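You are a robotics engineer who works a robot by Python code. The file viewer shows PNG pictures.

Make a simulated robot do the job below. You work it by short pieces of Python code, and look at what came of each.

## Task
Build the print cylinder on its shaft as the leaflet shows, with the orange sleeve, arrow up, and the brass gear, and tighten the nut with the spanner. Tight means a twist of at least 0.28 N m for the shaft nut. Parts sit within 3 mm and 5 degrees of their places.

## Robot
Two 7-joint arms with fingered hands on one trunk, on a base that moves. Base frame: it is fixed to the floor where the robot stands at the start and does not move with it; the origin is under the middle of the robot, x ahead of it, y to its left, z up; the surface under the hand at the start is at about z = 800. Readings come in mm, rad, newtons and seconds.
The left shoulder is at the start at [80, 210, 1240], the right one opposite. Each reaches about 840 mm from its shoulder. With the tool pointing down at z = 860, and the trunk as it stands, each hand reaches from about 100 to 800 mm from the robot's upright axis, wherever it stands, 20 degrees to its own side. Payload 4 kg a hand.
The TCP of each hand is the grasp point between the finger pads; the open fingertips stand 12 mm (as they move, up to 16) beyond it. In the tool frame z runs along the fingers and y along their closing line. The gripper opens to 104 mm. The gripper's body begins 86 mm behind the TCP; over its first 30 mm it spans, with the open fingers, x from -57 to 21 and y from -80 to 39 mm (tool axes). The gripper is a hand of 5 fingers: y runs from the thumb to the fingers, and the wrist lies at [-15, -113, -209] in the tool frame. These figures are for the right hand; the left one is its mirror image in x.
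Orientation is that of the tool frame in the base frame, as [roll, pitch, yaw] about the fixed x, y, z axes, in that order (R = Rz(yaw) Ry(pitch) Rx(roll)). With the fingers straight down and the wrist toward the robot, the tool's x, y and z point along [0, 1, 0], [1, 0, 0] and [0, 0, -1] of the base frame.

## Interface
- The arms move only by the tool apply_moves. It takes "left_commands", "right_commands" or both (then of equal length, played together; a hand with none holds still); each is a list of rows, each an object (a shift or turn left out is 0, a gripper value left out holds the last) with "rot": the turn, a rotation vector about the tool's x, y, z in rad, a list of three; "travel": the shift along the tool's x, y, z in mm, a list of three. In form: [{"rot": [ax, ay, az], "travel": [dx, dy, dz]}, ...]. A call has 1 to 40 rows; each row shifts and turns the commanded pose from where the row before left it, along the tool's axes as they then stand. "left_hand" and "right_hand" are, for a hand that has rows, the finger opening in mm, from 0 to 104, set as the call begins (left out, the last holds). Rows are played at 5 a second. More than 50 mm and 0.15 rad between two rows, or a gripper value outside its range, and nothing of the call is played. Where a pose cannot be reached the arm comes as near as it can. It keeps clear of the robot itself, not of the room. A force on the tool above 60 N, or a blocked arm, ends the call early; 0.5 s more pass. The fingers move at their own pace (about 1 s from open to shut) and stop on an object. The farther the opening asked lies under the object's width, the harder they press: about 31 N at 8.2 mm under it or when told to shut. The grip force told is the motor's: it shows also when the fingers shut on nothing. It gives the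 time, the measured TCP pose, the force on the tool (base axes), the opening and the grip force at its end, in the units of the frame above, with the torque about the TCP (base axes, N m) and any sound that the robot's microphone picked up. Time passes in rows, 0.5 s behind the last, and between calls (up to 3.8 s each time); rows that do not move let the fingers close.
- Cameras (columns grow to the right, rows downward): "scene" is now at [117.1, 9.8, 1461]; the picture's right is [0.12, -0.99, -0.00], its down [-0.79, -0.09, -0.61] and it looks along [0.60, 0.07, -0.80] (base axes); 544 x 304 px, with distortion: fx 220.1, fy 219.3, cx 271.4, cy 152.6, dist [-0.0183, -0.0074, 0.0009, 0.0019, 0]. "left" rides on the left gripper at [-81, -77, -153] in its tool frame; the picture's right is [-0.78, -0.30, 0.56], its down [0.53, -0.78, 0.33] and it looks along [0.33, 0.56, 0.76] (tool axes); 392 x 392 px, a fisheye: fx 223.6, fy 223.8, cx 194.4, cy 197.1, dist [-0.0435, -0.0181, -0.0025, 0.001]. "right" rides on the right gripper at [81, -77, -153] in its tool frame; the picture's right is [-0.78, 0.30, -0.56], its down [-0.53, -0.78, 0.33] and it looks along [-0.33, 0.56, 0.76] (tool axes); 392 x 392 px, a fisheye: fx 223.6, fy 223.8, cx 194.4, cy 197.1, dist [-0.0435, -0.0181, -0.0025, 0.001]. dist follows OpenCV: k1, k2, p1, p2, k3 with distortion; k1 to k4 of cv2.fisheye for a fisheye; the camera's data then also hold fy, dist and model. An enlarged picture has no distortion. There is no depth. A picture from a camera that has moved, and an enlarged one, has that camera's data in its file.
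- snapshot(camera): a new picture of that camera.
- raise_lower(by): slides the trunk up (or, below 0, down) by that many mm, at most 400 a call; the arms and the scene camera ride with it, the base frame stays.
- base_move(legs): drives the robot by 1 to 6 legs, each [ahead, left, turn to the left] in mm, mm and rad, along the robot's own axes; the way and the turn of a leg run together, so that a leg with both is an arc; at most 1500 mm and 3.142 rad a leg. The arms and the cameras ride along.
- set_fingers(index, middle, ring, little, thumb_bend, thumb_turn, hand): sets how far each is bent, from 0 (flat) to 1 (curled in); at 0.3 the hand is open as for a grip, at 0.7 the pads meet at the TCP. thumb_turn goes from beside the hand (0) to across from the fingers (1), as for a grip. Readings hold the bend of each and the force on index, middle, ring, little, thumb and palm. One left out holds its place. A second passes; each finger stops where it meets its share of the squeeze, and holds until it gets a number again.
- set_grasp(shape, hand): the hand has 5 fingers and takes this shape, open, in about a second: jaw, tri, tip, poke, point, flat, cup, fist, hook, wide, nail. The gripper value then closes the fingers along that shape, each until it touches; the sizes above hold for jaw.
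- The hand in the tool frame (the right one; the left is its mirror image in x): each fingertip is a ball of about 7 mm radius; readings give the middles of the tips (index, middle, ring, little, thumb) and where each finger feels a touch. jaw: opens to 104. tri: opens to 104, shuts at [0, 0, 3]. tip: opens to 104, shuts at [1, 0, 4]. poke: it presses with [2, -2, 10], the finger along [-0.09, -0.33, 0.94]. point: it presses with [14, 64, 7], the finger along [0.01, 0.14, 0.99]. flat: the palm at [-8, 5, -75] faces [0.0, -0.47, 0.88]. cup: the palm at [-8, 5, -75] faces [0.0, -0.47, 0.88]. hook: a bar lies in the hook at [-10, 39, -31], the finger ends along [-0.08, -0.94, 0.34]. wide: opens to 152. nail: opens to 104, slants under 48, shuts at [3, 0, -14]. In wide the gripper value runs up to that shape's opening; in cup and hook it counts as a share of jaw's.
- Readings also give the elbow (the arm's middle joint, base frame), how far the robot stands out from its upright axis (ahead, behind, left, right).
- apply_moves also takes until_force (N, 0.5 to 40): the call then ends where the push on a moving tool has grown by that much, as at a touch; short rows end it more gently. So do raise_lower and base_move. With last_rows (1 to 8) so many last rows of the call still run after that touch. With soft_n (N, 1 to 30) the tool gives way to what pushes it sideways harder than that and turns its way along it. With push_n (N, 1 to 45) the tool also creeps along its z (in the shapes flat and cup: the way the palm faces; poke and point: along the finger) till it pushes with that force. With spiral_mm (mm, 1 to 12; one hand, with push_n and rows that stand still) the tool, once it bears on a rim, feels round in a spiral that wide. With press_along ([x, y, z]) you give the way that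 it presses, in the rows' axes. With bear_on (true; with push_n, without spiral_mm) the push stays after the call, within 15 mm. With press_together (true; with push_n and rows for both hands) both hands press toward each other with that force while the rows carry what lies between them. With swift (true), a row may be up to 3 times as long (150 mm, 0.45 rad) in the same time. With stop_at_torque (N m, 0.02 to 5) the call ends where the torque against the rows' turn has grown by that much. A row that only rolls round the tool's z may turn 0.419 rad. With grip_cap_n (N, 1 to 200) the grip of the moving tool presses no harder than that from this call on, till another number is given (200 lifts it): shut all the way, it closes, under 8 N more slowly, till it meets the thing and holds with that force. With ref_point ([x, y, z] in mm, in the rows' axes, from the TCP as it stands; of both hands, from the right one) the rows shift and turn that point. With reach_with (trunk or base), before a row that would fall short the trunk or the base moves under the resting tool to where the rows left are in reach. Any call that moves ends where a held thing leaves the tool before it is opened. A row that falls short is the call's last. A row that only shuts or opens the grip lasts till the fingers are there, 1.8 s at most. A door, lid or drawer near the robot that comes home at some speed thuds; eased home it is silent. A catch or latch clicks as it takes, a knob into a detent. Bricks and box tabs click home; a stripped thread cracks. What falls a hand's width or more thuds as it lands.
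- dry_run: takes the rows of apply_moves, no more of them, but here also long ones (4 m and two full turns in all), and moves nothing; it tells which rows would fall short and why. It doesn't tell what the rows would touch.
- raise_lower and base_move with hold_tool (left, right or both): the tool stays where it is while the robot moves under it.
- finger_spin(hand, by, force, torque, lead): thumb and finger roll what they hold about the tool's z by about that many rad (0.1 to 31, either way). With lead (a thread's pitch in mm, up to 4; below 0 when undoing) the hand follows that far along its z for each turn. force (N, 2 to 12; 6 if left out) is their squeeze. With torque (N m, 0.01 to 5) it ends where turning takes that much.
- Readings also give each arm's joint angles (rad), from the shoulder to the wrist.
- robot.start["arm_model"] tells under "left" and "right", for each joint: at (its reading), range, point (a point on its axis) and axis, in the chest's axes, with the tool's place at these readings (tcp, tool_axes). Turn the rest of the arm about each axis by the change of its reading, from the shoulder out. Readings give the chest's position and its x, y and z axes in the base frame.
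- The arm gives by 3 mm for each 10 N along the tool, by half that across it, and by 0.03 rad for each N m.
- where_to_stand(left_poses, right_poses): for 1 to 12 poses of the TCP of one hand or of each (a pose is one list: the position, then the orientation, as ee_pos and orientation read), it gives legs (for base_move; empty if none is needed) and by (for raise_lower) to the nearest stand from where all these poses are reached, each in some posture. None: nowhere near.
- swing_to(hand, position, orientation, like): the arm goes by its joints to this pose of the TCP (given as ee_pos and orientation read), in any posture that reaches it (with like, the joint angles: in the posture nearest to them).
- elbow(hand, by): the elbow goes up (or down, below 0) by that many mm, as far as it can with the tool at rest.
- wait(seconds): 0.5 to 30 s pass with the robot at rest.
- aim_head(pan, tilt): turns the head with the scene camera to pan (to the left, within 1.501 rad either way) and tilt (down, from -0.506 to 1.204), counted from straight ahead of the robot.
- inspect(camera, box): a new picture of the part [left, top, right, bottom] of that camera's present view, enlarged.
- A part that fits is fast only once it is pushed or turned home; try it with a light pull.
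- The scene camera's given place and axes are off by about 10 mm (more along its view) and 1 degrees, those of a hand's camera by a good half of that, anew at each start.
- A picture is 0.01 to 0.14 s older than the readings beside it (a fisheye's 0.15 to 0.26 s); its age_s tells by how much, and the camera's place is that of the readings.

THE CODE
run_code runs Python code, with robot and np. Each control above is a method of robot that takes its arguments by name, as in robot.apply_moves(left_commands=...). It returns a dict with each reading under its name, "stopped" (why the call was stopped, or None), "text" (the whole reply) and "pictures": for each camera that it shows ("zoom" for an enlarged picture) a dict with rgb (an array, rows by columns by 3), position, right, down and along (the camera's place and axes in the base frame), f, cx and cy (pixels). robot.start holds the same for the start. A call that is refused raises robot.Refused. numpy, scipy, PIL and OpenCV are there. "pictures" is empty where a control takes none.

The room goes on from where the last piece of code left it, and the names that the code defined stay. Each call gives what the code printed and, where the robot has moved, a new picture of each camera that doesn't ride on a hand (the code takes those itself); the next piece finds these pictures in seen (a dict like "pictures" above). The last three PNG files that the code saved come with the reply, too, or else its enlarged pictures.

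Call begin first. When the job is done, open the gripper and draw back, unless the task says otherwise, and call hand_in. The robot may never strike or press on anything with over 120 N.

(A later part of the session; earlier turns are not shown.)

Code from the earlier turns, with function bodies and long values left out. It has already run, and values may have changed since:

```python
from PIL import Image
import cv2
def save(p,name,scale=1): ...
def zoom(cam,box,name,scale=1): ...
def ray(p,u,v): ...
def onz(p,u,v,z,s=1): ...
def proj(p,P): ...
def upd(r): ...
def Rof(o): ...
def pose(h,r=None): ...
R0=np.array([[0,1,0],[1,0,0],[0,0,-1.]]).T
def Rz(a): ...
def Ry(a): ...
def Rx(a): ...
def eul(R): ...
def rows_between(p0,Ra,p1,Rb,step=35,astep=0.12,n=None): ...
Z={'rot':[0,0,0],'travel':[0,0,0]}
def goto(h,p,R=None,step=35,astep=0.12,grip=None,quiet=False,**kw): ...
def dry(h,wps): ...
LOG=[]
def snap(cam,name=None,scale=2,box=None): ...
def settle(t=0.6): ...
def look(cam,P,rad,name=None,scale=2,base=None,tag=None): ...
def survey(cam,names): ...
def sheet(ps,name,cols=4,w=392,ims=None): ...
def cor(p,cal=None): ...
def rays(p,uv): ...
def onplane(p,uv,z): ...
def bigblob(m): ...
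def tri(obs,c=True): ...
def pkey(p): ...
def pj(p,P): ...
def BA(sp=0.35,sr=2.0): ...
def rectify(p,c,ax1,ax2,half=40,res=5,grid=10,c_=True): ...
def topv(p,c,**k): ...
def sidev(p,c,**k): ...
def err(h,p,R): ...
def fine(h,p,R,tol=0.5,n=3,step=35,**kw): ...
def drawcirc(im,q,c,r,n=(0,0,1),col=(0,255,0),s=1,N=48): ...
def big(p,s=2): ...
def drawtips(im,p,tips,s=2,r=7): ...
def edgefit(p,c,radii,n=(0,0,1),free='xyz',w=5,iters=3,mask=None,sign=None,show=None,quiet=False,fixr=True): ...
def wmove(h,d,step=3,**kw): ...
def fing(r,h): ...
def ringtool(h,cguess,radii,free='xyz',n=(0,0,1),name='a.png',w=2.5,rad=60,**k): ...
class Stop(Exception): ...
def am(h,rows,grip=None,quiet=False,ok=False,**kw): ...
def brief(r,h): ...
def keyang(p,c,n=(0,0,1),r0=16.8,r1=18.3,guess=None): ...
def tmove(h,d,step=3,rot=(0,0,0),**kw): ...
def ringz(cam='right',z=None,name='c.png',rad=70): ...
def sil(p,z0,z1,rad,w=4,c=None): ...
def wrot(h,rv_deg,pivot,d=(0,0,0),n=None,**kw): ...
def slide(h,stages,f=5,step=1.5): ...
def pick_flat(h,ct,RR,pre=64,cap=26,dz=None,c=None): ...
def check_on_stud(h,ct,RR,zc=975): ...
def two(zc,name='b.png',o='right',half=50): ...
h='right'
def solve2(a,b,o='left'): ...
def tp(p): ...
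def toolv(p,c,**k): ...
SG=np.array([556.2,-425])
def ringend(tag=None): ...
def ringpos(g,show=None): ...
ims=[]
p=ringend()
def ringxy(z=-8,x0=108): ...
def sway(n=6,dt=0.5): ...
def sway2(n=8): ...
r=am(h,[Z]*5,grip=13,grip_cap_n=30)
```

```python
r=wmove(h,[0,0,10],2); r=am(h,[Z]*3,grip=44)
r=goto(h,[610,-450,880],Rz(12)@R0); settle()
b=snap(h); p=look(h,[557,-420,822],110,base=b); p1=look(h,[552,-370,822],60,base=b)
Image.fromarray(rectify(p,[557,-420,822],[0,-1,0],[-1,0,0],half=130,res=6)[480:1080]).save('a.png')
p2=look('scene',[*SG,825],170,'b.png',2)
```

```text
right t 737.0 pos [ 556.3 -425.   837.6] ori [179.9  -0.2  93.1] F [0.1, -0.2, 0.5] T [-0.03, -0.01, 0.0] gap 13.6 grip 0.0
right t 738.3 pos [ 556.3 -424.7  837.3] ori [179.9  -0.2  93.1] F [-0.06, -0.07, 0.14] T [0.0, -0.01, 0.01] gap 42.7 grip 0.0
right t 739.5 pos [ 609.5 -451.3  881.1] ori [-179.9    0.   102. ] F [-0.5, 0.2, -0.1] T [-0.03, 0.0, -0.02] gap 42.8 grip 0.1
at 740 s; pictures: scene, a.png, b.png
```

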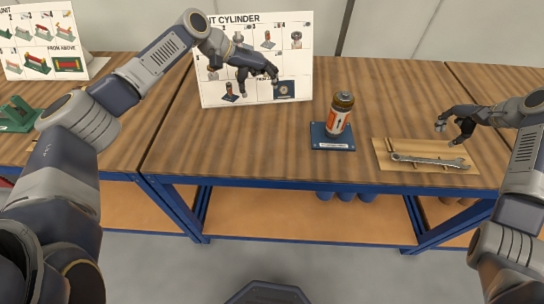

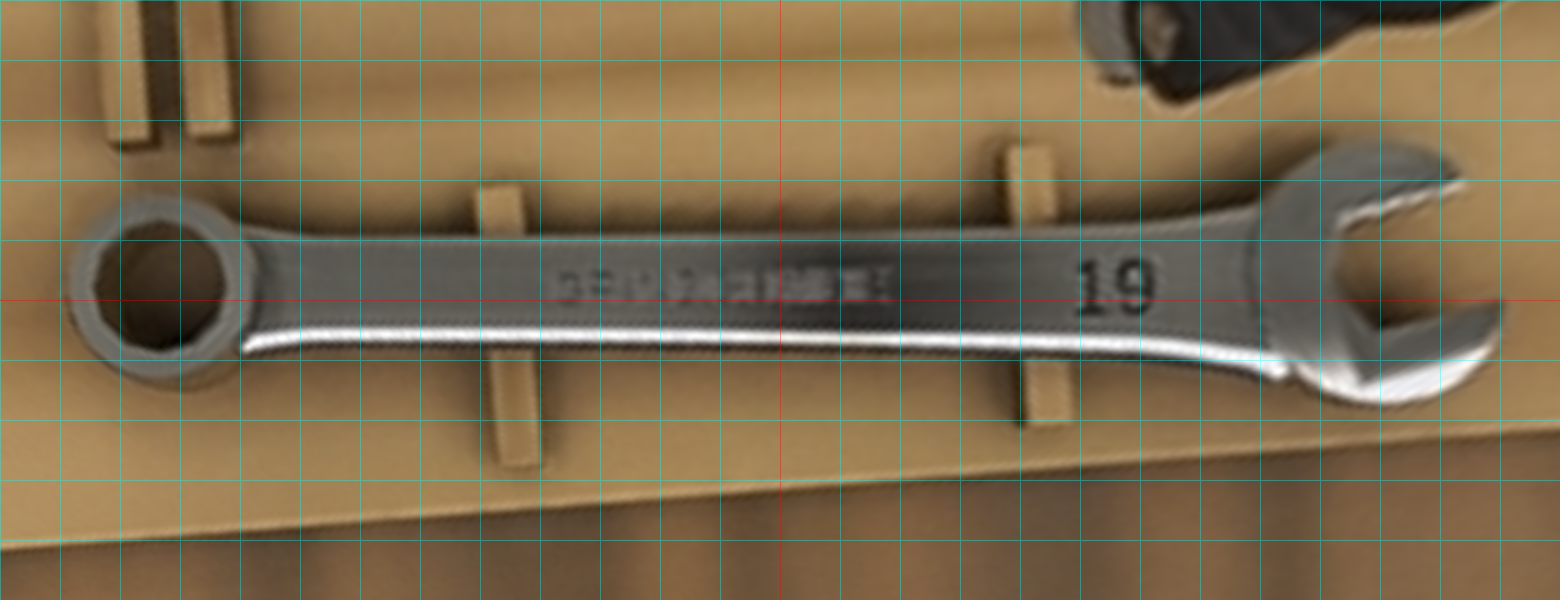

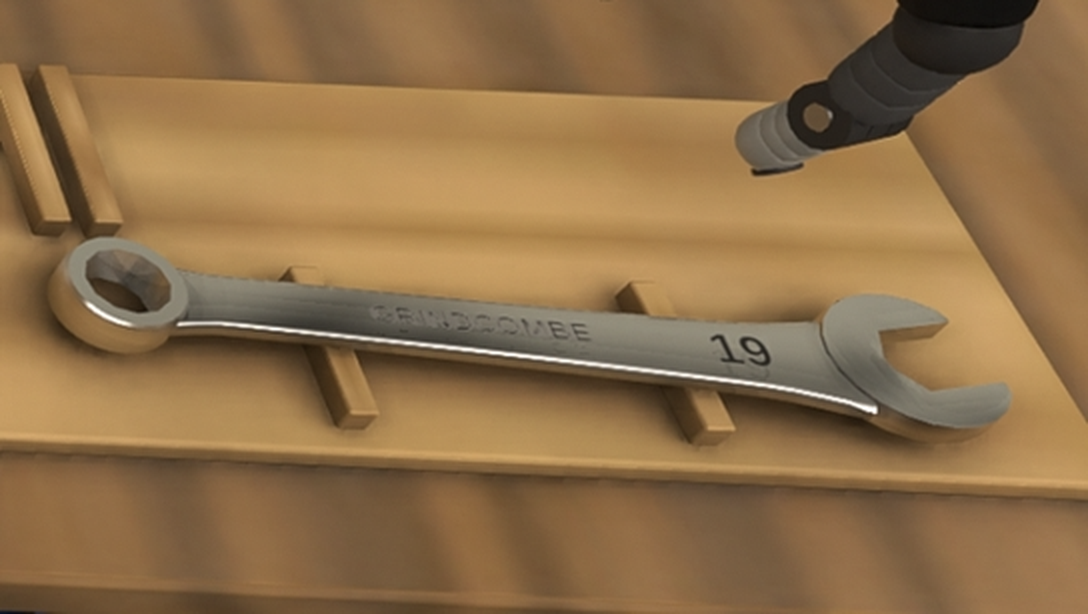

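```python
Rp=Rz(-0.2)@R0; SG=np.array([558.3,-422])
r=upd(robot.set_grasp(shape='jaw',hand=h))
r=goto(h,[*SG,870],Rp,grip=44)
r=fine(h,[*SG,840],Rp,n=1,step=15)
r=tmove(h,[0,0,10],3,until_force=3)
r=tmove(h,[0,0,14],1.0,until_force=2.5); fing(r,h); r=settle(); brief(r,h); fing(r,h)
p=look(h,[*SG,820],45); i0=toolv(p,[0,0,1],half=35,res=10,grid=5)
r=tmove(h,[0,0,-2.0])
r=am(h,[Z]*3,grip=27,quiet=True)
r=am(h,[Z]*8,grip=0,grip_cap_n=18); fing(r,h); print(r.get(h+'_touch'))
settle(); print(ringxy(-5,102)); p=look(h,[*SG,820],45); i1=toolv(p,[0,0,1],half=35,res=10,grid=5)
sheet(None,'a.png',2,700,[i0,i1])
p2=look('scene',[*SG,825],170,'b.png',2)
```

```text
right t 742.0 pos [ 557.4 -423.1  870.5] ori [179.7   0.2  89.9] F [0.1, -0.3, -0.6] T [0.02, -0.02, 0.0] gap 51.6 grip 0.8
right t 744.2 pos [ 560.4 -421.2  840. ] ori [-179.8    0.1   89.8] F [-0.9, 0.0, 0.2] T [0.02, 0.03, 0.01] gap 43.1 grip 0.0
   err [-2.1 -0.8  0. ] [ 0.06 -0.21  0.02] tries 0
right t 745.4 pos [ 558.2 -422.3  831.2] ori [-179.7    0.1   89.8] F [0.1, -0.6, 0.0] T [-0.02, -0.01, -0.01] gap 43.1 grip 0.0
right t 748.5 pos [ 559.8 -421.6  820.7] ori [-179.8    0.1   89.8] F [-0.5, 0.7, 0.4] T [-0.02, 0.03, 0.02] gap 45.8 grip 0.0
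   >> stopped in row 13 (right hand): the force on the tool changed by as much as was asked; the commanded pose now lies on the row's line, as far along as the tool got
   tips [[6.8, 28.9, 2.5], [-11.2, 29.4, 3.1], [-28.0, 29.6, 0.6], [-43.0, 32.2, -11.3], [0.2, -29.9, 2.9]] ff [0.0, 0.0, 0.1, 0.0, 0.0, 0.0] bend [0.53, 0.53, 0.53, 0.53, 0.53, 1.0]
right t 749.0 pos [ 559.8 -421.6  821. ] ori [-179.8    0.2   89.8] F [0.15, -0.03, 0.0] T [-0.02, 0.0, 0.0] gap 43.4 grip 0.1
   tips [[5.9, 28.2, 4.7], [-11.7, 28.9, 3.8], [-28.0, 29.6, 0.6], [-43.0, 32.2, -11.3], [0.2, -29.9, 2.9]] ff [0.1, 0.1, 0.1, 0.1, 0.1, 0.1] bend [0.53, 0.53, 0.53, 0.53, 0.53, 1.0]
right t 749.7 pos [ 558.5 -421.5  822.5] ori [-179.8    0.2   89.8] F [0.6, -0.6, 0.1] T [0.03, 0.02, 0.0] gap 43.3 grip 0.1
right t 753.0 pos [ 558.2 -421.8  822.5] ori [-179.8    0.1   89.8] F [-0.06, -0.07, 0.5] T [0.02, -0.04, 0.01] gap 12.4 grip 17.5
   tips [[5.9, 11.3, 4.5], [-10.2, 12.9, 3.6], [-28.3, 11.6, -0.3], [-41.4, 7.8, -13.3], [-0.3, -17.6, 3.2]] ff [9.3, 5.6, 0.5, 0.0, 16.0, 0.1] bend [0.66, 0.66, 0.67, 0.71, 0.63, 1.0]
[[6.3, 8.2, 3.9], [-9.8, 7.6, 3.4], [-28.9, 7.4, 1.7], None, [-0.4, -12.4, 2.8]]
[103.75   4.25]
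at 754 s; pictures: scene, a.png, b.png
```

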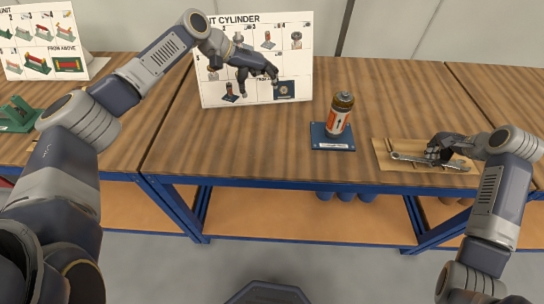

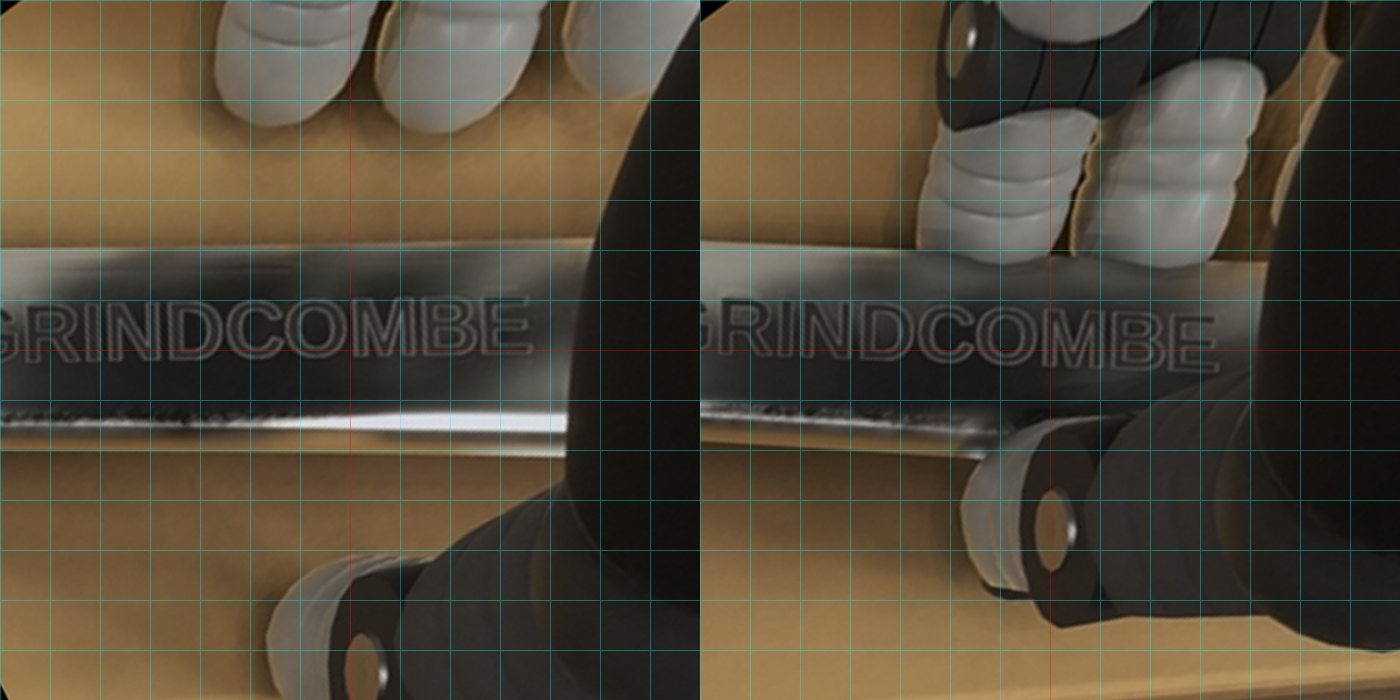

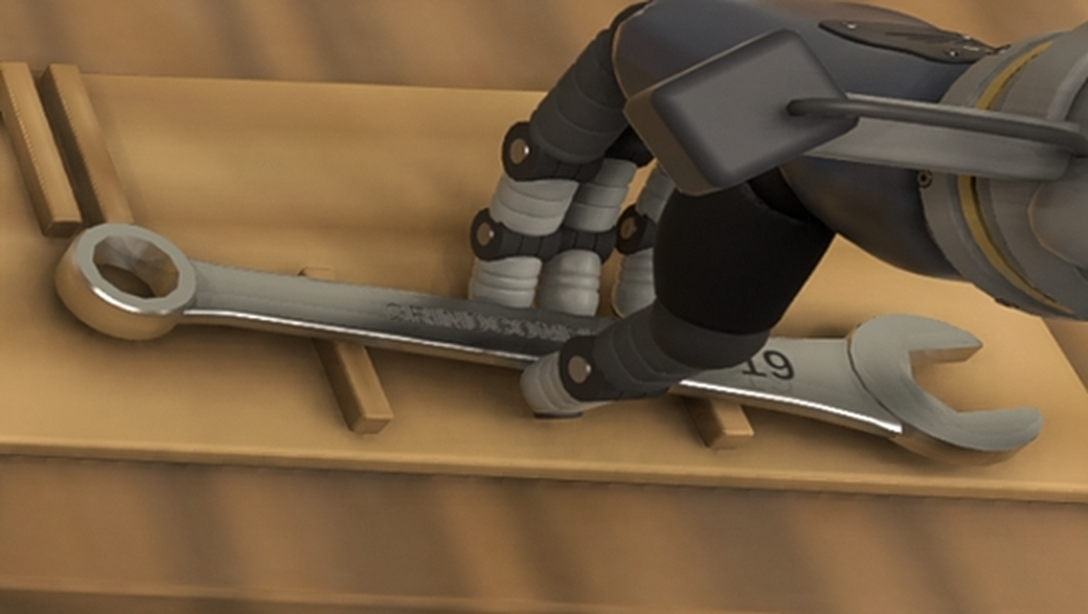

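```python
r=tmove(h,[0,0,-6],2,quiet=True)
_ringxy=ringxy
def ringxy(z=-7,x0=103): return _ringxy(z,x0)
o=sway2(12)
p2=look('scene',[*SG,830],170,'b.png',2); pl=look('left',[555,-380,830],70,'c.png',2)
```

```text
x [104.25 103.75 103.42 103.42 103.25 103.42 103.58 104.75 104.92 104.92 105.08 104.92] y [0.75 1.75 5.25 5.08 5.08 0.75 1.75 2.92 4.92 5.58 5.58 3.42]
right t 775.1 pos [ 560.6 -421.   828.5] ori [-179.8    0.1   89.8] F [0.26, 0.3, -1.56] T [0.02, -0.02, 0.0] gap 11.6 grip 18.5
   tips [[6.9, 10.1, 3.2], [-11.3, 11.9, 3.9], [-27.6, 8.7, -0.7], [-41.4, 7.8, -13.3], [0.3, -17.6, 3.2]] ff [11.3, 3.2, 2.3, 0.0, 16.5, 0.0] bend [0.68, 0.66, 0.7, 0.71, 0.62, 1.0]
at 775 s; pictures: scene, b.png, c.png
```

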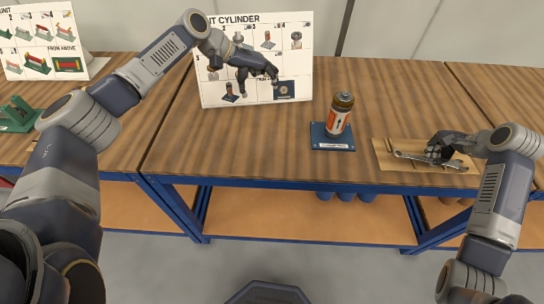

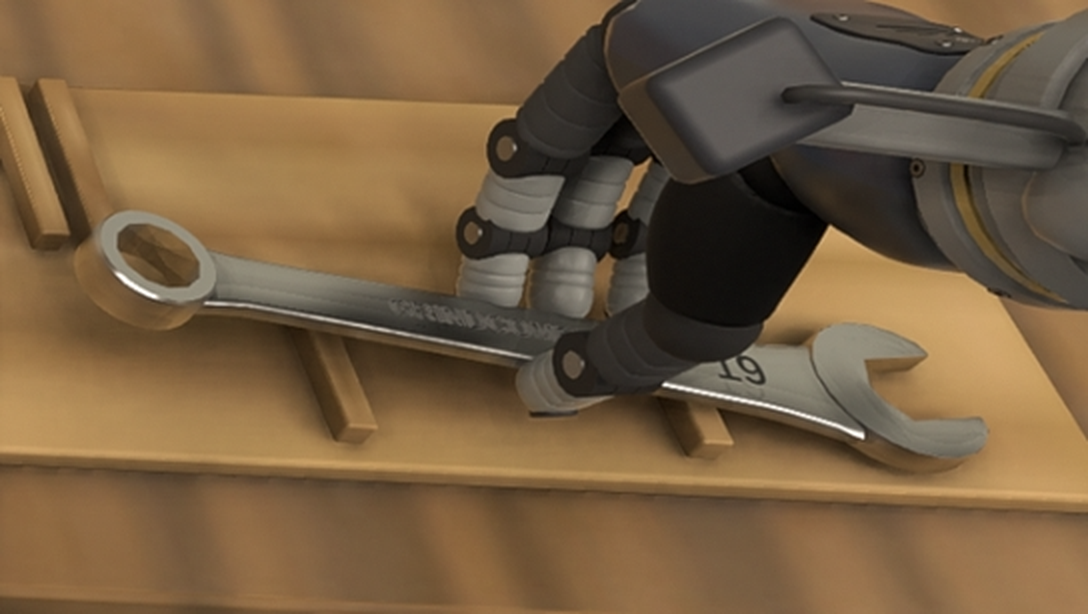

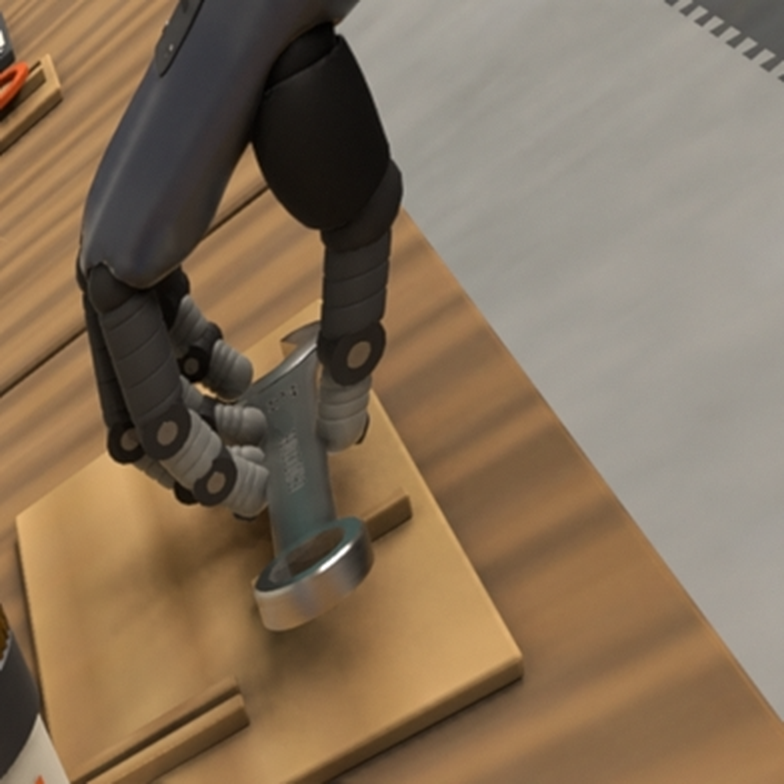

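```python
r=wrot(h,[0,0,4],[*SG,825],[-2,0,0])
r=tmove(h,[0,0,9],1.0,until_force=2.5); r=settle(); brief(r,h)
r=am(h,[Z]*4,grip=44)
r=wmove(h,[0,0,25],5)
r=upd(robot.set_grasp(shape='tri',hand=h))
r=goto(h,[610,-450,880],Rz(12)@R0,grip=44); settle()
b=snap(h); p=look(h,[557,-420,822],110,base=b)
Image.fromarray(rectify(p,[557,-420,822],[0,-1,0],[-1,0,0],half=130,res=6)[480:1080]).save('a.png')
```

```text
right t 776.2 pos [ 558.3 -422.9  828.6] ori [-179.9   -0.1   93.8] F [0.4, -0.2, -2.7] T [0.03, -0.05, 0.01] gap 10.8 grip 17.7
right t 777.7 pos [ 558.3 -421.6  825.9] ori [179.9   0.2  93.9] F [1.0, 0.3, 0.5] T [-0.04, 0.01, 0.03] gap 10.7 grip 18.2
   >> stopped in row 5 (right hand): the force on the tool changed by as much as was asked; the commanded pose now lies on the row's line, as far along as the tool got
right t 778.3 pos [ 558.3 -421.5  825.9] ori [179.9   0.1  93.9] F [0.28, -0.55, 0.04] T [-0.08, -0.03, 0.02] gap 10.7 grip 18.2
right t 780.2 pos [ 558.2 -421.3  825.9] ori [180.    0.   93.9] F [0.09, -0.17, -0.01] T [-0.01, 0.04, 0.0] gap 42.1 grip 0.1
right t 781.6 pos [ 556.7 -421.4  851.1] ori [180.    0.   93.9] F [0.2, 1.0, 0.1] T [-0.01, 0.02, -0.02] gap 42.1 grip 0.0
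right t 783.5 pos [ 610.3 -449.   880.1] ori [179.8  -0.2 101.7] F [-0.3, -0.2, 0.6] T [0.02, -0.02, -0.01] gap 54.0 grip 0.0
at 784 s; pictures: scene, a.png
```

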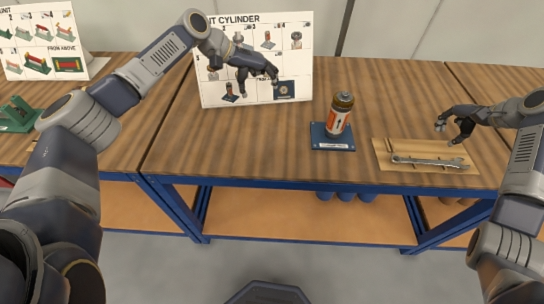

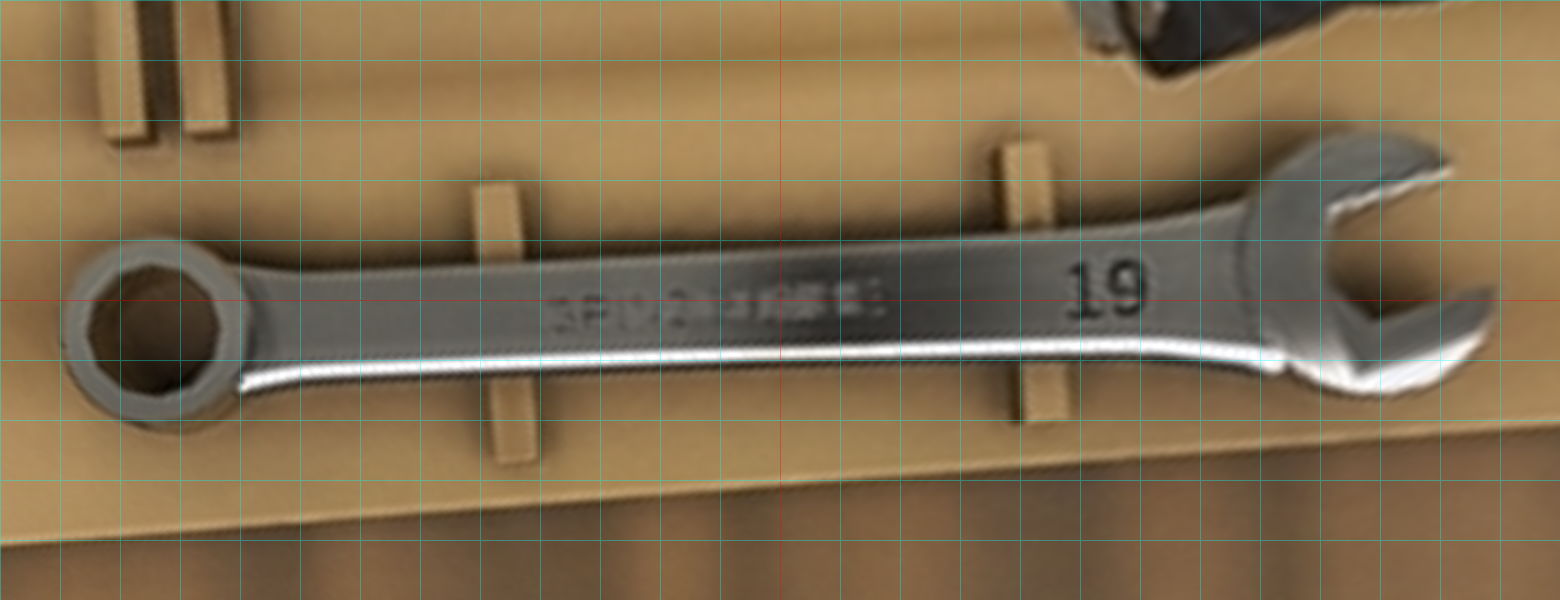

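```python
Rp=Rz(2.5)@R0; SG=np.array([556.5,-433])
r=goto(h,[*SG,865],Rp,grip=44)
r=fine(h,[*SG,840],Rp,n=1,step=15)
r=tmove(h,[0,0,10],3,until_force=3)
r=tmove(h,[0,0,14],1.0,until_force=3); fing(r,h); r=settle(); brief(r,h); fing(r,h)
r=tmove(h,[0,0,-2.0])
r=am(h,[Z]*3,grip=27,quiet=True)
r=am(h,[Z]*8,grip=0,grip_cap_n=16); fing(r,h); print(r.get(h+'_touch'))
def ringxy(z=-6,x0=113): return _ringxy(z,x0)
settle(); print(ringxy()); SPICK=pose(h)
r=tmove(h,[0,0,-5],2,quiet=True)
o=sway2(10)
p2=look('scene',[*SG,830],170,'b.png',2)
```

```text
right t 785.3 pos [ 557.5 -433.4  864.5] ori [-179.8    0.    92.8] F [0.2, 0.1, 0.0] T [0.01, -0.03, -0.04] gap 44.0 grip 0.0
right t 787.3 pos [ 558.  -433.1  840.8] ori [179.8  -0.1  92.4] F [0.9, 0.0, 0.5] T [-0.01, 0.02, 0.0] gap 44.0 grip 0.1
   err [-1.5  0.1 -0.8] [-0.12  0.2   0.08] tries 0
right t 788.4 pos [ 557.9 -433.3  830.5] ori [179.8  -0.2  92.4] F [0.1, -1.0, 0.0] T [0.01, 0.0, -0.01] gap 44.0 grip 0.0
right t 791.4 pos [ 558.  -435.5  819.4] ori [179.6  -0.1  92.4] F [-0.2, -0.4, 2.6] T [0.04, -0.11, -0.02] gap 44.3 grip 0.1
   tips [[7.9, 28.4, 4.6], [-8.9, 28.9, 3.0], [-25.2, -7.5, -54.9], [-35.6, -8.4, -61.1], [0.1, -30.0, 3.2]] ff [1.6, 0.6, 0.0, 0.1, 0.0, 0.0] bend [0.53, 0.53, 0.95, 0.96, 0.53, 1.0]
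right t 792.0 pos [ 558.2 -435.3  819.7] ori [179.6   0.   92.4] F [-0.02, -0.62, 2.61] T [-0.03, -0.1, -0.01] gap 43.9 grip 0.0
   tips [[7.9, 28.4, 4.6], [-9.3, 28.8, 4.0], [-25.2, -7.5, -54.9], [-35.6, -8.4, -61.1], [0.1, -30.0, 3.2]] ff [0.1, 3.1, 0.1, 0.0, 0.1, 0.0] bend [0.53, 0.53, 0.95, 0.96, 0.53, 1.0]
right t 792.5 pos [ 557.1 -434.2  818.4] ori [179.6   0.   92.4] F [0.4, -1.5, 2.3] T [-0.02, -0.04, -0.01] gap 44.2 grip 0.0
right t 794.0 pos [ 557.2 -434.1  818.3] ori [179.8  -0.3  92.5] F [-0.52, -0.18, 1.62] T [0.0, -0.02, 0.02] gap 25.4 grip 10.7
   >> stopped in row 3 (right hand): the held thing left the tool; the commanded pose is now the measured one
Traceback (most recent call last):
  File "code83", line 7, in <module>
    r=am(h,[Z]*3,grip=27,quiet=True)
  File "code24", line 7, in am
    if r['stopped'] and not ok and not (('until_force' in kw or 'stop_at_torque' in kw) and 'left the tool' not in r['stopped']): raise Stop(r['stopped'])
                                                                                                                                  ^^^^^^^^^^^^^^^^^^^^^^^^
Stop: stopped in row 3 (right hand): the held thing left the tool; the commanded pose is now the measured one
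at 794 s; pictures: scene
```

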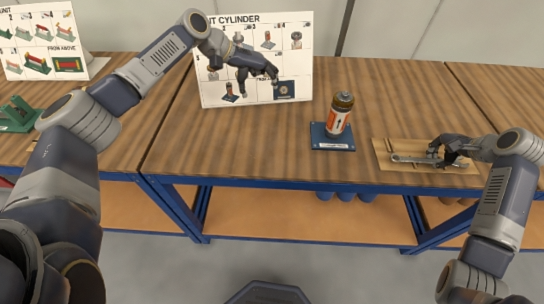

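```python
r=am(h,[Z]*3,grip=42,ok=True); fing(r,h)
r=tmove(h,[0,0,-6],2); r=settle(); brief(r,h); fing(r,h)
p=look(h,[*SG,820],45); Image.fromarray(toolv(p,[0,0,5],half=35,res=10,grid=5)).save('a.png')
p2=look('scene',[*SG,825],170,'b.png',2)
```

```text
right t 795.8 pos [ 557.3 -434.3  818.8] ori [179.8  -0.2  92.5] F [-0.09, 0.28, 0.16] T [-0.01, 0.01, 0.01] gap 41.7 grip 0.2
   tips [[9.2, 28.2, 4.2], [-9.0, 28.3, 3.8], [-25.4, -7.3, -55.9], [-35.9, -7.6, -62.2], [-0.2, -29.5, 3.7]] ff [0.1, 0.3, 0.0, 0.1, 0.0, 0.0] bend [0.54, 0.54, 0.95, 0.96, 0.53, 1.0]
right t 796.9 pos [ 557.7 -433.6  826.2] ori [179.8  -0.2  92.5] F [-0.4, -0.7, 0.4] T [0.01, 0.0, 0.01] gap 42.1 grip 0.1
right t 797.5 pos [ 557.7 -433.9  826.3] ori [179.8  -0.2  92.5] F [0.05, -0.11, 0.26] T [-0.02, 0.0, 0.03] gap 42.1 grip 0.1
   tips [[9.2, 28.2, 4.2], [-9.0, 28.3, 3.8], [-25.4, -7.3, -55.9], [-35.9, -7.6, -62.2], [-0.2, -29.5, 3.7]] ff [0.0, 0.1, 0.0, 0.0, 0.0, 0.0] bend [0.54, 0.54, 0.95, 0.96, 0.53, 1.0]
at 797 s; pictures: scene, a.png, b.png
```

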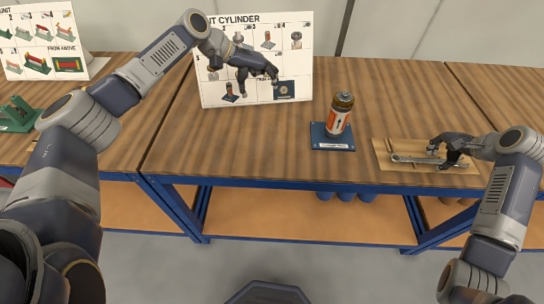

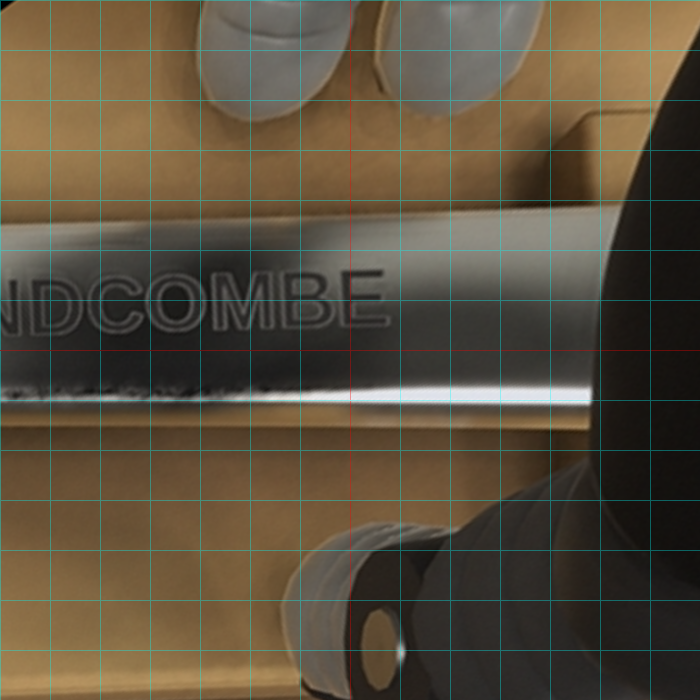

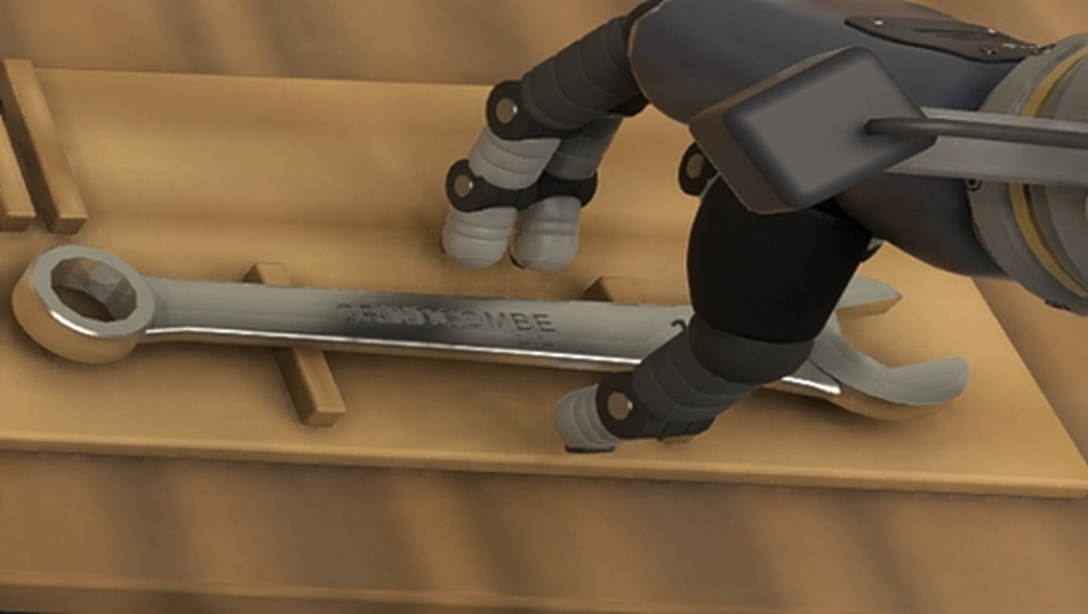

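```python
r=tmove(h,[0.5,0.6,4.1],2)
r=am(h,[Z]*3,grip=27,quiet=True)
r=am(h,[Z]*8,grip=0,grip_cap_n=16); fing(r,h); print(r.get(h+'_touch'))
def ringxy(z=-6,x0=113): return _ringxy(z,x0)
settle(); print(ringxy()); SPICK=pose(h)
r=tmove(h,[0,0,-5],2,quiet=True)
o=sway2(10)
p2=look('scene',[*SG,830],170,'b.png',2)
```

```text
right t 798.3 pos [ 558.3 -432.6  822. ] ori [179.8  -0.2  92.5] F [0.1, 0.3, -0.4] T [-0.04, -0.03, 0.02] gap 42.1 grip 0.1
right t 802.3 pos [ 558.2 -432.7  821.8] ori [179.8  -0.2  92.3] F [0.06, -0.15, 0.05] T [-0.02, 0.02, 0.0] gap 16.7 grip 16.0
   tips [[8.3, 13.0, 4.2], [-8.3, 13.7, 3.2], [-25.8, -5.1, -64.7], [-36.6, -6.6, -69.8], [0.0, -16.7, 2.2]] ff [7.6, 6.4, 0.0, 0.0, 13.9, 0.1] bend [0.65, 0.65, 1.0, 1.0, 0.62, 1.0]
[[9.0, 9.5, 4.6], [-8.3, 8.7, 3.6], None, None, [0.2, -10.9, 1.9]]
[115.75  -3.08]
  x [114.92 115.08 114.25 114.42 114.42 113.92 113.92 113.92 113.75 114.25] y [-5.75 -1.92 -9.08 -3.75 -3.75 -6.25 -6.25 -6.25 -6.25 -4.75]
right t 821.2 pos [ 558.5 -432.5  825. ] ori [179.7  -0.1  92.4] F [0.01, 0.05, -1.87] T [-0.02, -0.01, 0.02] gap 15.3 grip 16.0
   tips [[7.8, 12.6, 4.2], [-10.1, 13.6, 4.1], [-25.8, -5.1, -64.7], [-36.6, -6.6, -69.8], [0.4, -16.2, 2.1]] ff [7.6, 6.4, 0.0, 0.1, 14.0, 0.0] bend [0.65, 0.65, 1.0, 1.0, 0.62, 1.0]
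at 821 s; pictures: scene, b.png
```

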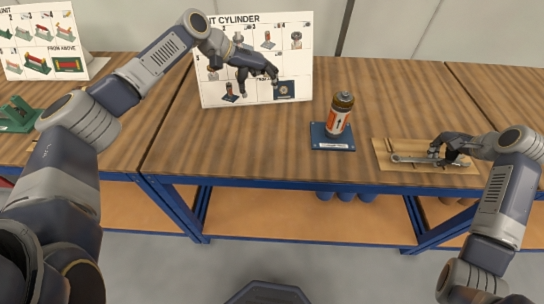

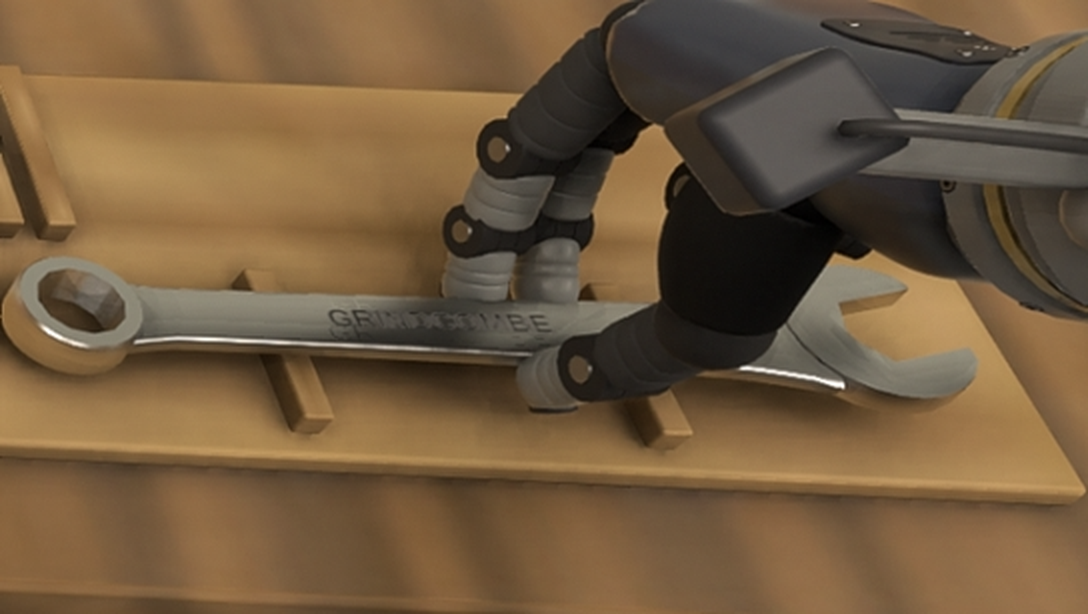

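```python
r=am(h,[Z]*2,grip_cap_n=26,quiet=True)
r=upd(robot.set_fingers(hand='right',index=0.75,middle=0.75,thumb_bend=0.75)); brief(r,h); fing(r,h); print(r.get(h+'_touch'))
r=settle(1); brief(r,h); fing(r,h)
o=sway2(10)
p2=look('scene',[*SG,830],170,'b.png',2); pl=look('left',[555,-380,830],70,'c.png',2)
```

```text
right t 822.9 pos [ 558.4 -432.4  825.1] ori [179.7  -0.2  92.4] F [-0.37, -0.17, -1.52] T [0.0, 0.01, -0.03] gap 15.7 grip 13.3
   tips [[4.7, 10.4, 2.4], [-11.9, 9.8, 1.9], [-25.9, -4.2, -64.7], [-36.6, -6.6, -69.8], [-2.2, -19.5, 5.4]] ff [7.8, 5.7, 0.0, 0.1, 13.8, 0.1] bend [0.7, 0.7, 1.0, 1.0, 0.7, 1.0]
[[4.2, 5.1, 4.2], [-11.6, 5.0, 3.4], None, None, [-3.2, -15.3, 5.0]]
right t 823.9 pos [ 558.5 -432.4  825.2] ori [179.7  -0.2  92.4] F [-0.01, 0.16, -1.19] T [0.0, -0.02, 0.02] gap 15.8 grip 13.1
   tips [[5.3, 8.8, 2.7], [-12.9, 9.2, 0.9], [-25.9, -4.2, -64.7], [-36.6, -6.6, -69.8], [-2.2, -19.5, 5.4]] ff [7.9, 5.5, 0.0, 0.0, 13.8, 0.0] bend [0.7, 0.7, 1.0, 1.0, 0.7, 1.0]
  x [106.92 111.58 106.75 111.75 107.08 111.58 107.08 111.75 107.08 111.75] y [-10.42  -7.75 -10.75  -6.92 -10.75  -7.42 -10.75  -7.42 -10.58  -6.92]
right t 841.4 pos [ 558.9 -434.1  824.8] ori [179.7  -0.1  92.3] F [0.04, 0.04, -1.3] T [-0.01, -0.01, -0.01] gap 15.8 grip 13.3
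   tips [[4.7, 8.9, 2.0], [-13.6, 9.0, 1.2], [-25.9, -4.2, -64.7], [-36.6, -6.6, -69.8], [-3.4, -20.6, 5.6]] ff [7.7, 5.7, 0.0, 0.0, 13.7, 0.1] bend [0.7, 0.7, 1.0, 1.0, 0.7, 1.0]
at 841 s; pictures: scene, b.png, c.png
```

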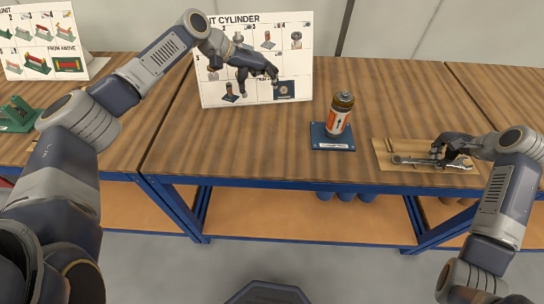

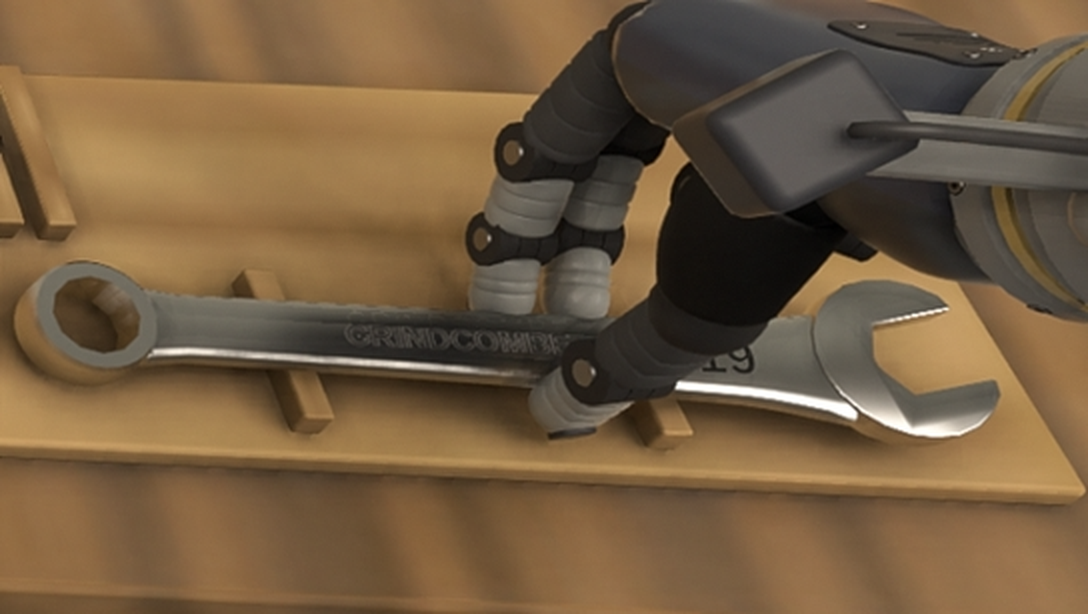

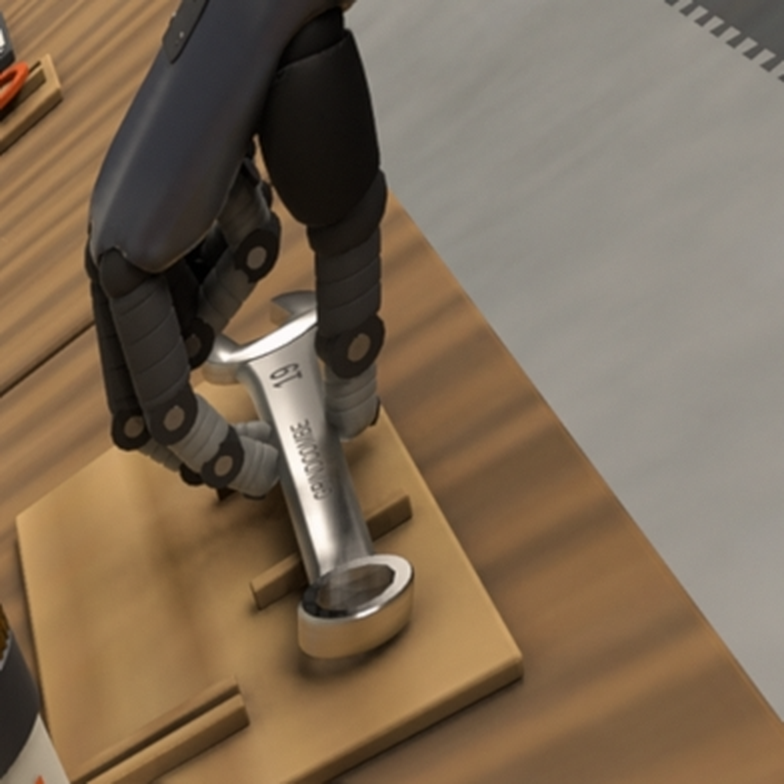

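```python
r=wmove(h,[3,2,0.5],1)
r=tmove(h,[0,0,4],1.0,until_force=2.5); r=settle(); brief(r,h)
r=am(h,[Z]*4,grip=44,grip_cap_n=16)
r=wmove(h,[0,0,25],5)
r=goto(h,[610,-450,880],Rz(12)@R0,grip=44); settle()
b=snap(h); p=look(h,[557,-420,822],110,base=b)
Image.fromarray(rectify(p,[557,-420,822],[0,-1,0],[-1,0,0],half=130,res=6)[480:1080]).save('a.png')
r=goto(h,[500,-480,1000],Rz(10)@R0); settle(); snap(h,'b.png',2)
w=robot.where_to_stand(left_poses=[[556,-433,821]+eul(Rz(2.5)@R0),[584,-53,982]+eul(Rz(31.5)@R0),[677,-51,982]+eul(Rz(-28.5)@R0),[710,-80,982]+eul(Rz(-55)@R0)]); print(w['text'])
```

```text
right t 842.3 pos [ 560.2 -432.2  826.8] ori [179.7  -0.2  92.5] F [0.7, -1.1, -1.7] T [0.01, 0.01, 0.01] gap 15.8 grip 13.6
right t 843.2 pos [ 560.9 -430.7  823.9] ori [179.6  -0.2  92.5] F [0.8, 0.4, -0.8] T [0.04, -0.04, -0.03] gap 15.8 grip 13.7
right t 843.8 pos [ 560.7 -430.7  823.8] ori [179.7  -0.2  92.4] F [0.33, -0.45, -0.38] T [0.04, 0.0, -0.02] gap 15.8 grip 13.4
right t 845.6 pos [ 561.8 -431.2  823.8] ori [179.8  -0.1  92.4] F [0.34, -0.02, 0.17] T [0.02, 0.04, -0.01] gap 43.5 grip 0.1
right t 847.1 pos [ 561.7 -430.1  849. ] ori [179.8  -0.1  92.4] F [0.3, 0.4, -0.2] T [-0.02, 0.01, 0.02] gap 43.5 grip 0.1
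right t 848.0 pos [ 610.1 -449.8  880.1] ori [-179.9   -0.2  101.9] F [0.9, -0.4, 0.3] T [-0.04, -0.06, -0.01] gap 43.5 grip 0.1
right t 850.0 pos [ 498.9 -481.2 1001.3] ori [180.   -0.1 100.4] F [-0.1, 0.1, -0.7] T [0.03, -0.01, -0.01] gap 43.5 grip 0.0
legs: [[150.0, -225.0, 0.0]]
by: 0.0
at 851 s; pictures: scene, a.png, b.png
```

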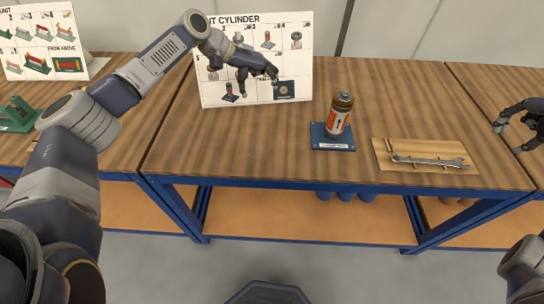

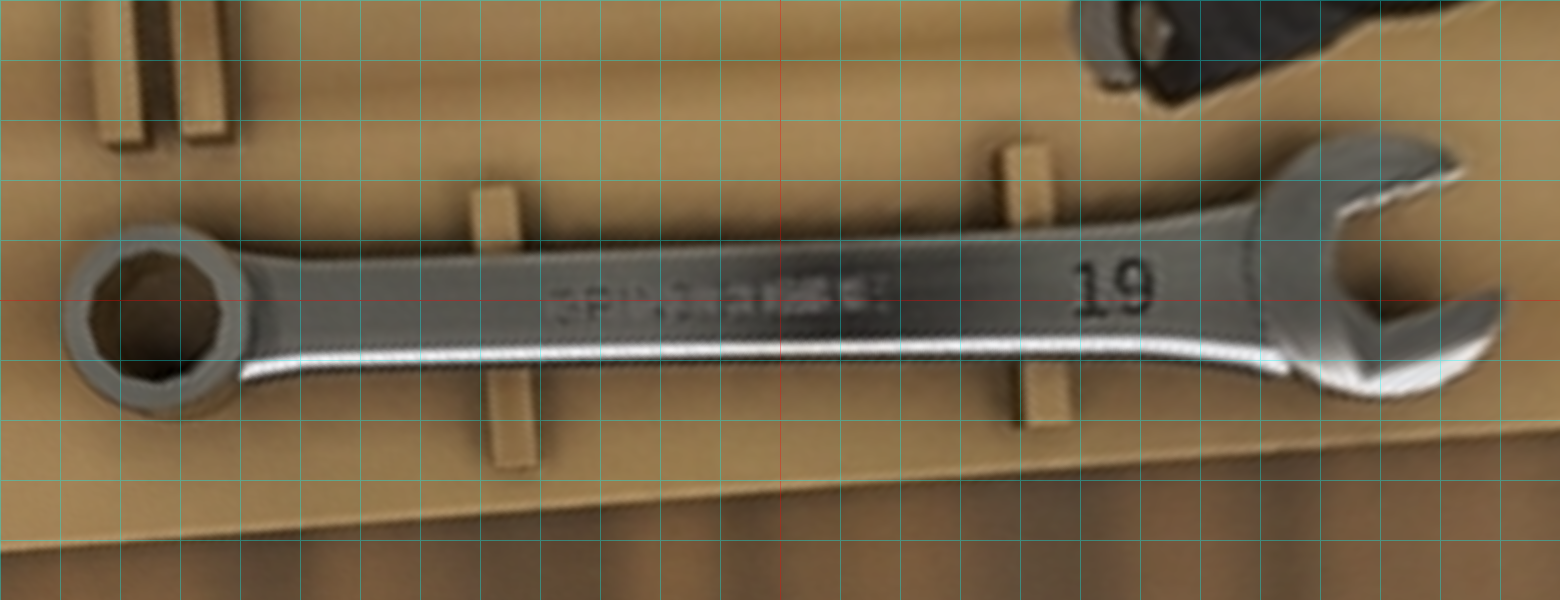

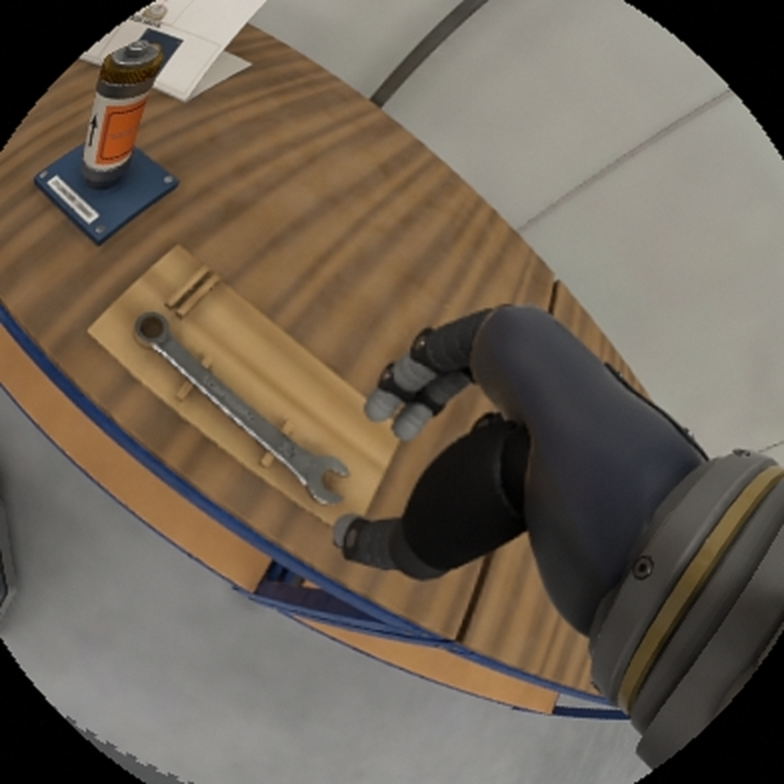

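```python
r=goto('left',[560,160,1050],Rz(-20)@R0)
r=goto('left',[450,220,1060],R0); print(r['left_joint angles'],r['left_elbow'])
r=goto('right',[440,-400,1030],R0); print(r['right_joint angles'],r['right_elbow'],r['stands out'])
r=upd(robot.aim_head(pan=-1.0,tilt=1.2)); p=snap('scene','a.png',2.5)
r=upd(robot.aim_head(pan=-0.7,tilt=0.6)); p=snap('scene','b.png',2.5)
r=upd(robot.aim_head(pan=0.1,tilt=0.916))
```

```text
left t 853.2 pos [ 560.3  160.4 1049.1] ori [179.8  -0.1  69.8] F [-0.3, -0.1, -0.3] T [-0.01, 0.0, 0.0] gap 79.3 grip 0.0
left t 854.5 pos [ 448.2  218.3 1061.9] ori [-179.9   -0.1   89.9] F [-0.1, 0.1, 0.1] T [0.02, 0.02, 0.0] gap 79.3 grip 0.1
[1.117, 1.731, -1.115, 2.021, 1.396, -1.52, 0.923] [194.4, 483.1, 1177.8]
right t 855.6 pos [ 439.8 -400.5 1028.8] ori [179.2   0.2  89.5] F [0.0, 0.2, -0.7] T [0.0, 0.0, 0.02] gap 43.5 grip 0.0
[1.094, 1.028, -0.478, 1.843, 0.902, -1.97, 0.019] [183.2, -430.2, 972.9] [521.0, 270.0, 551.0, 504.0]
at 860 s; pictures: scene, a.png, b.png
```

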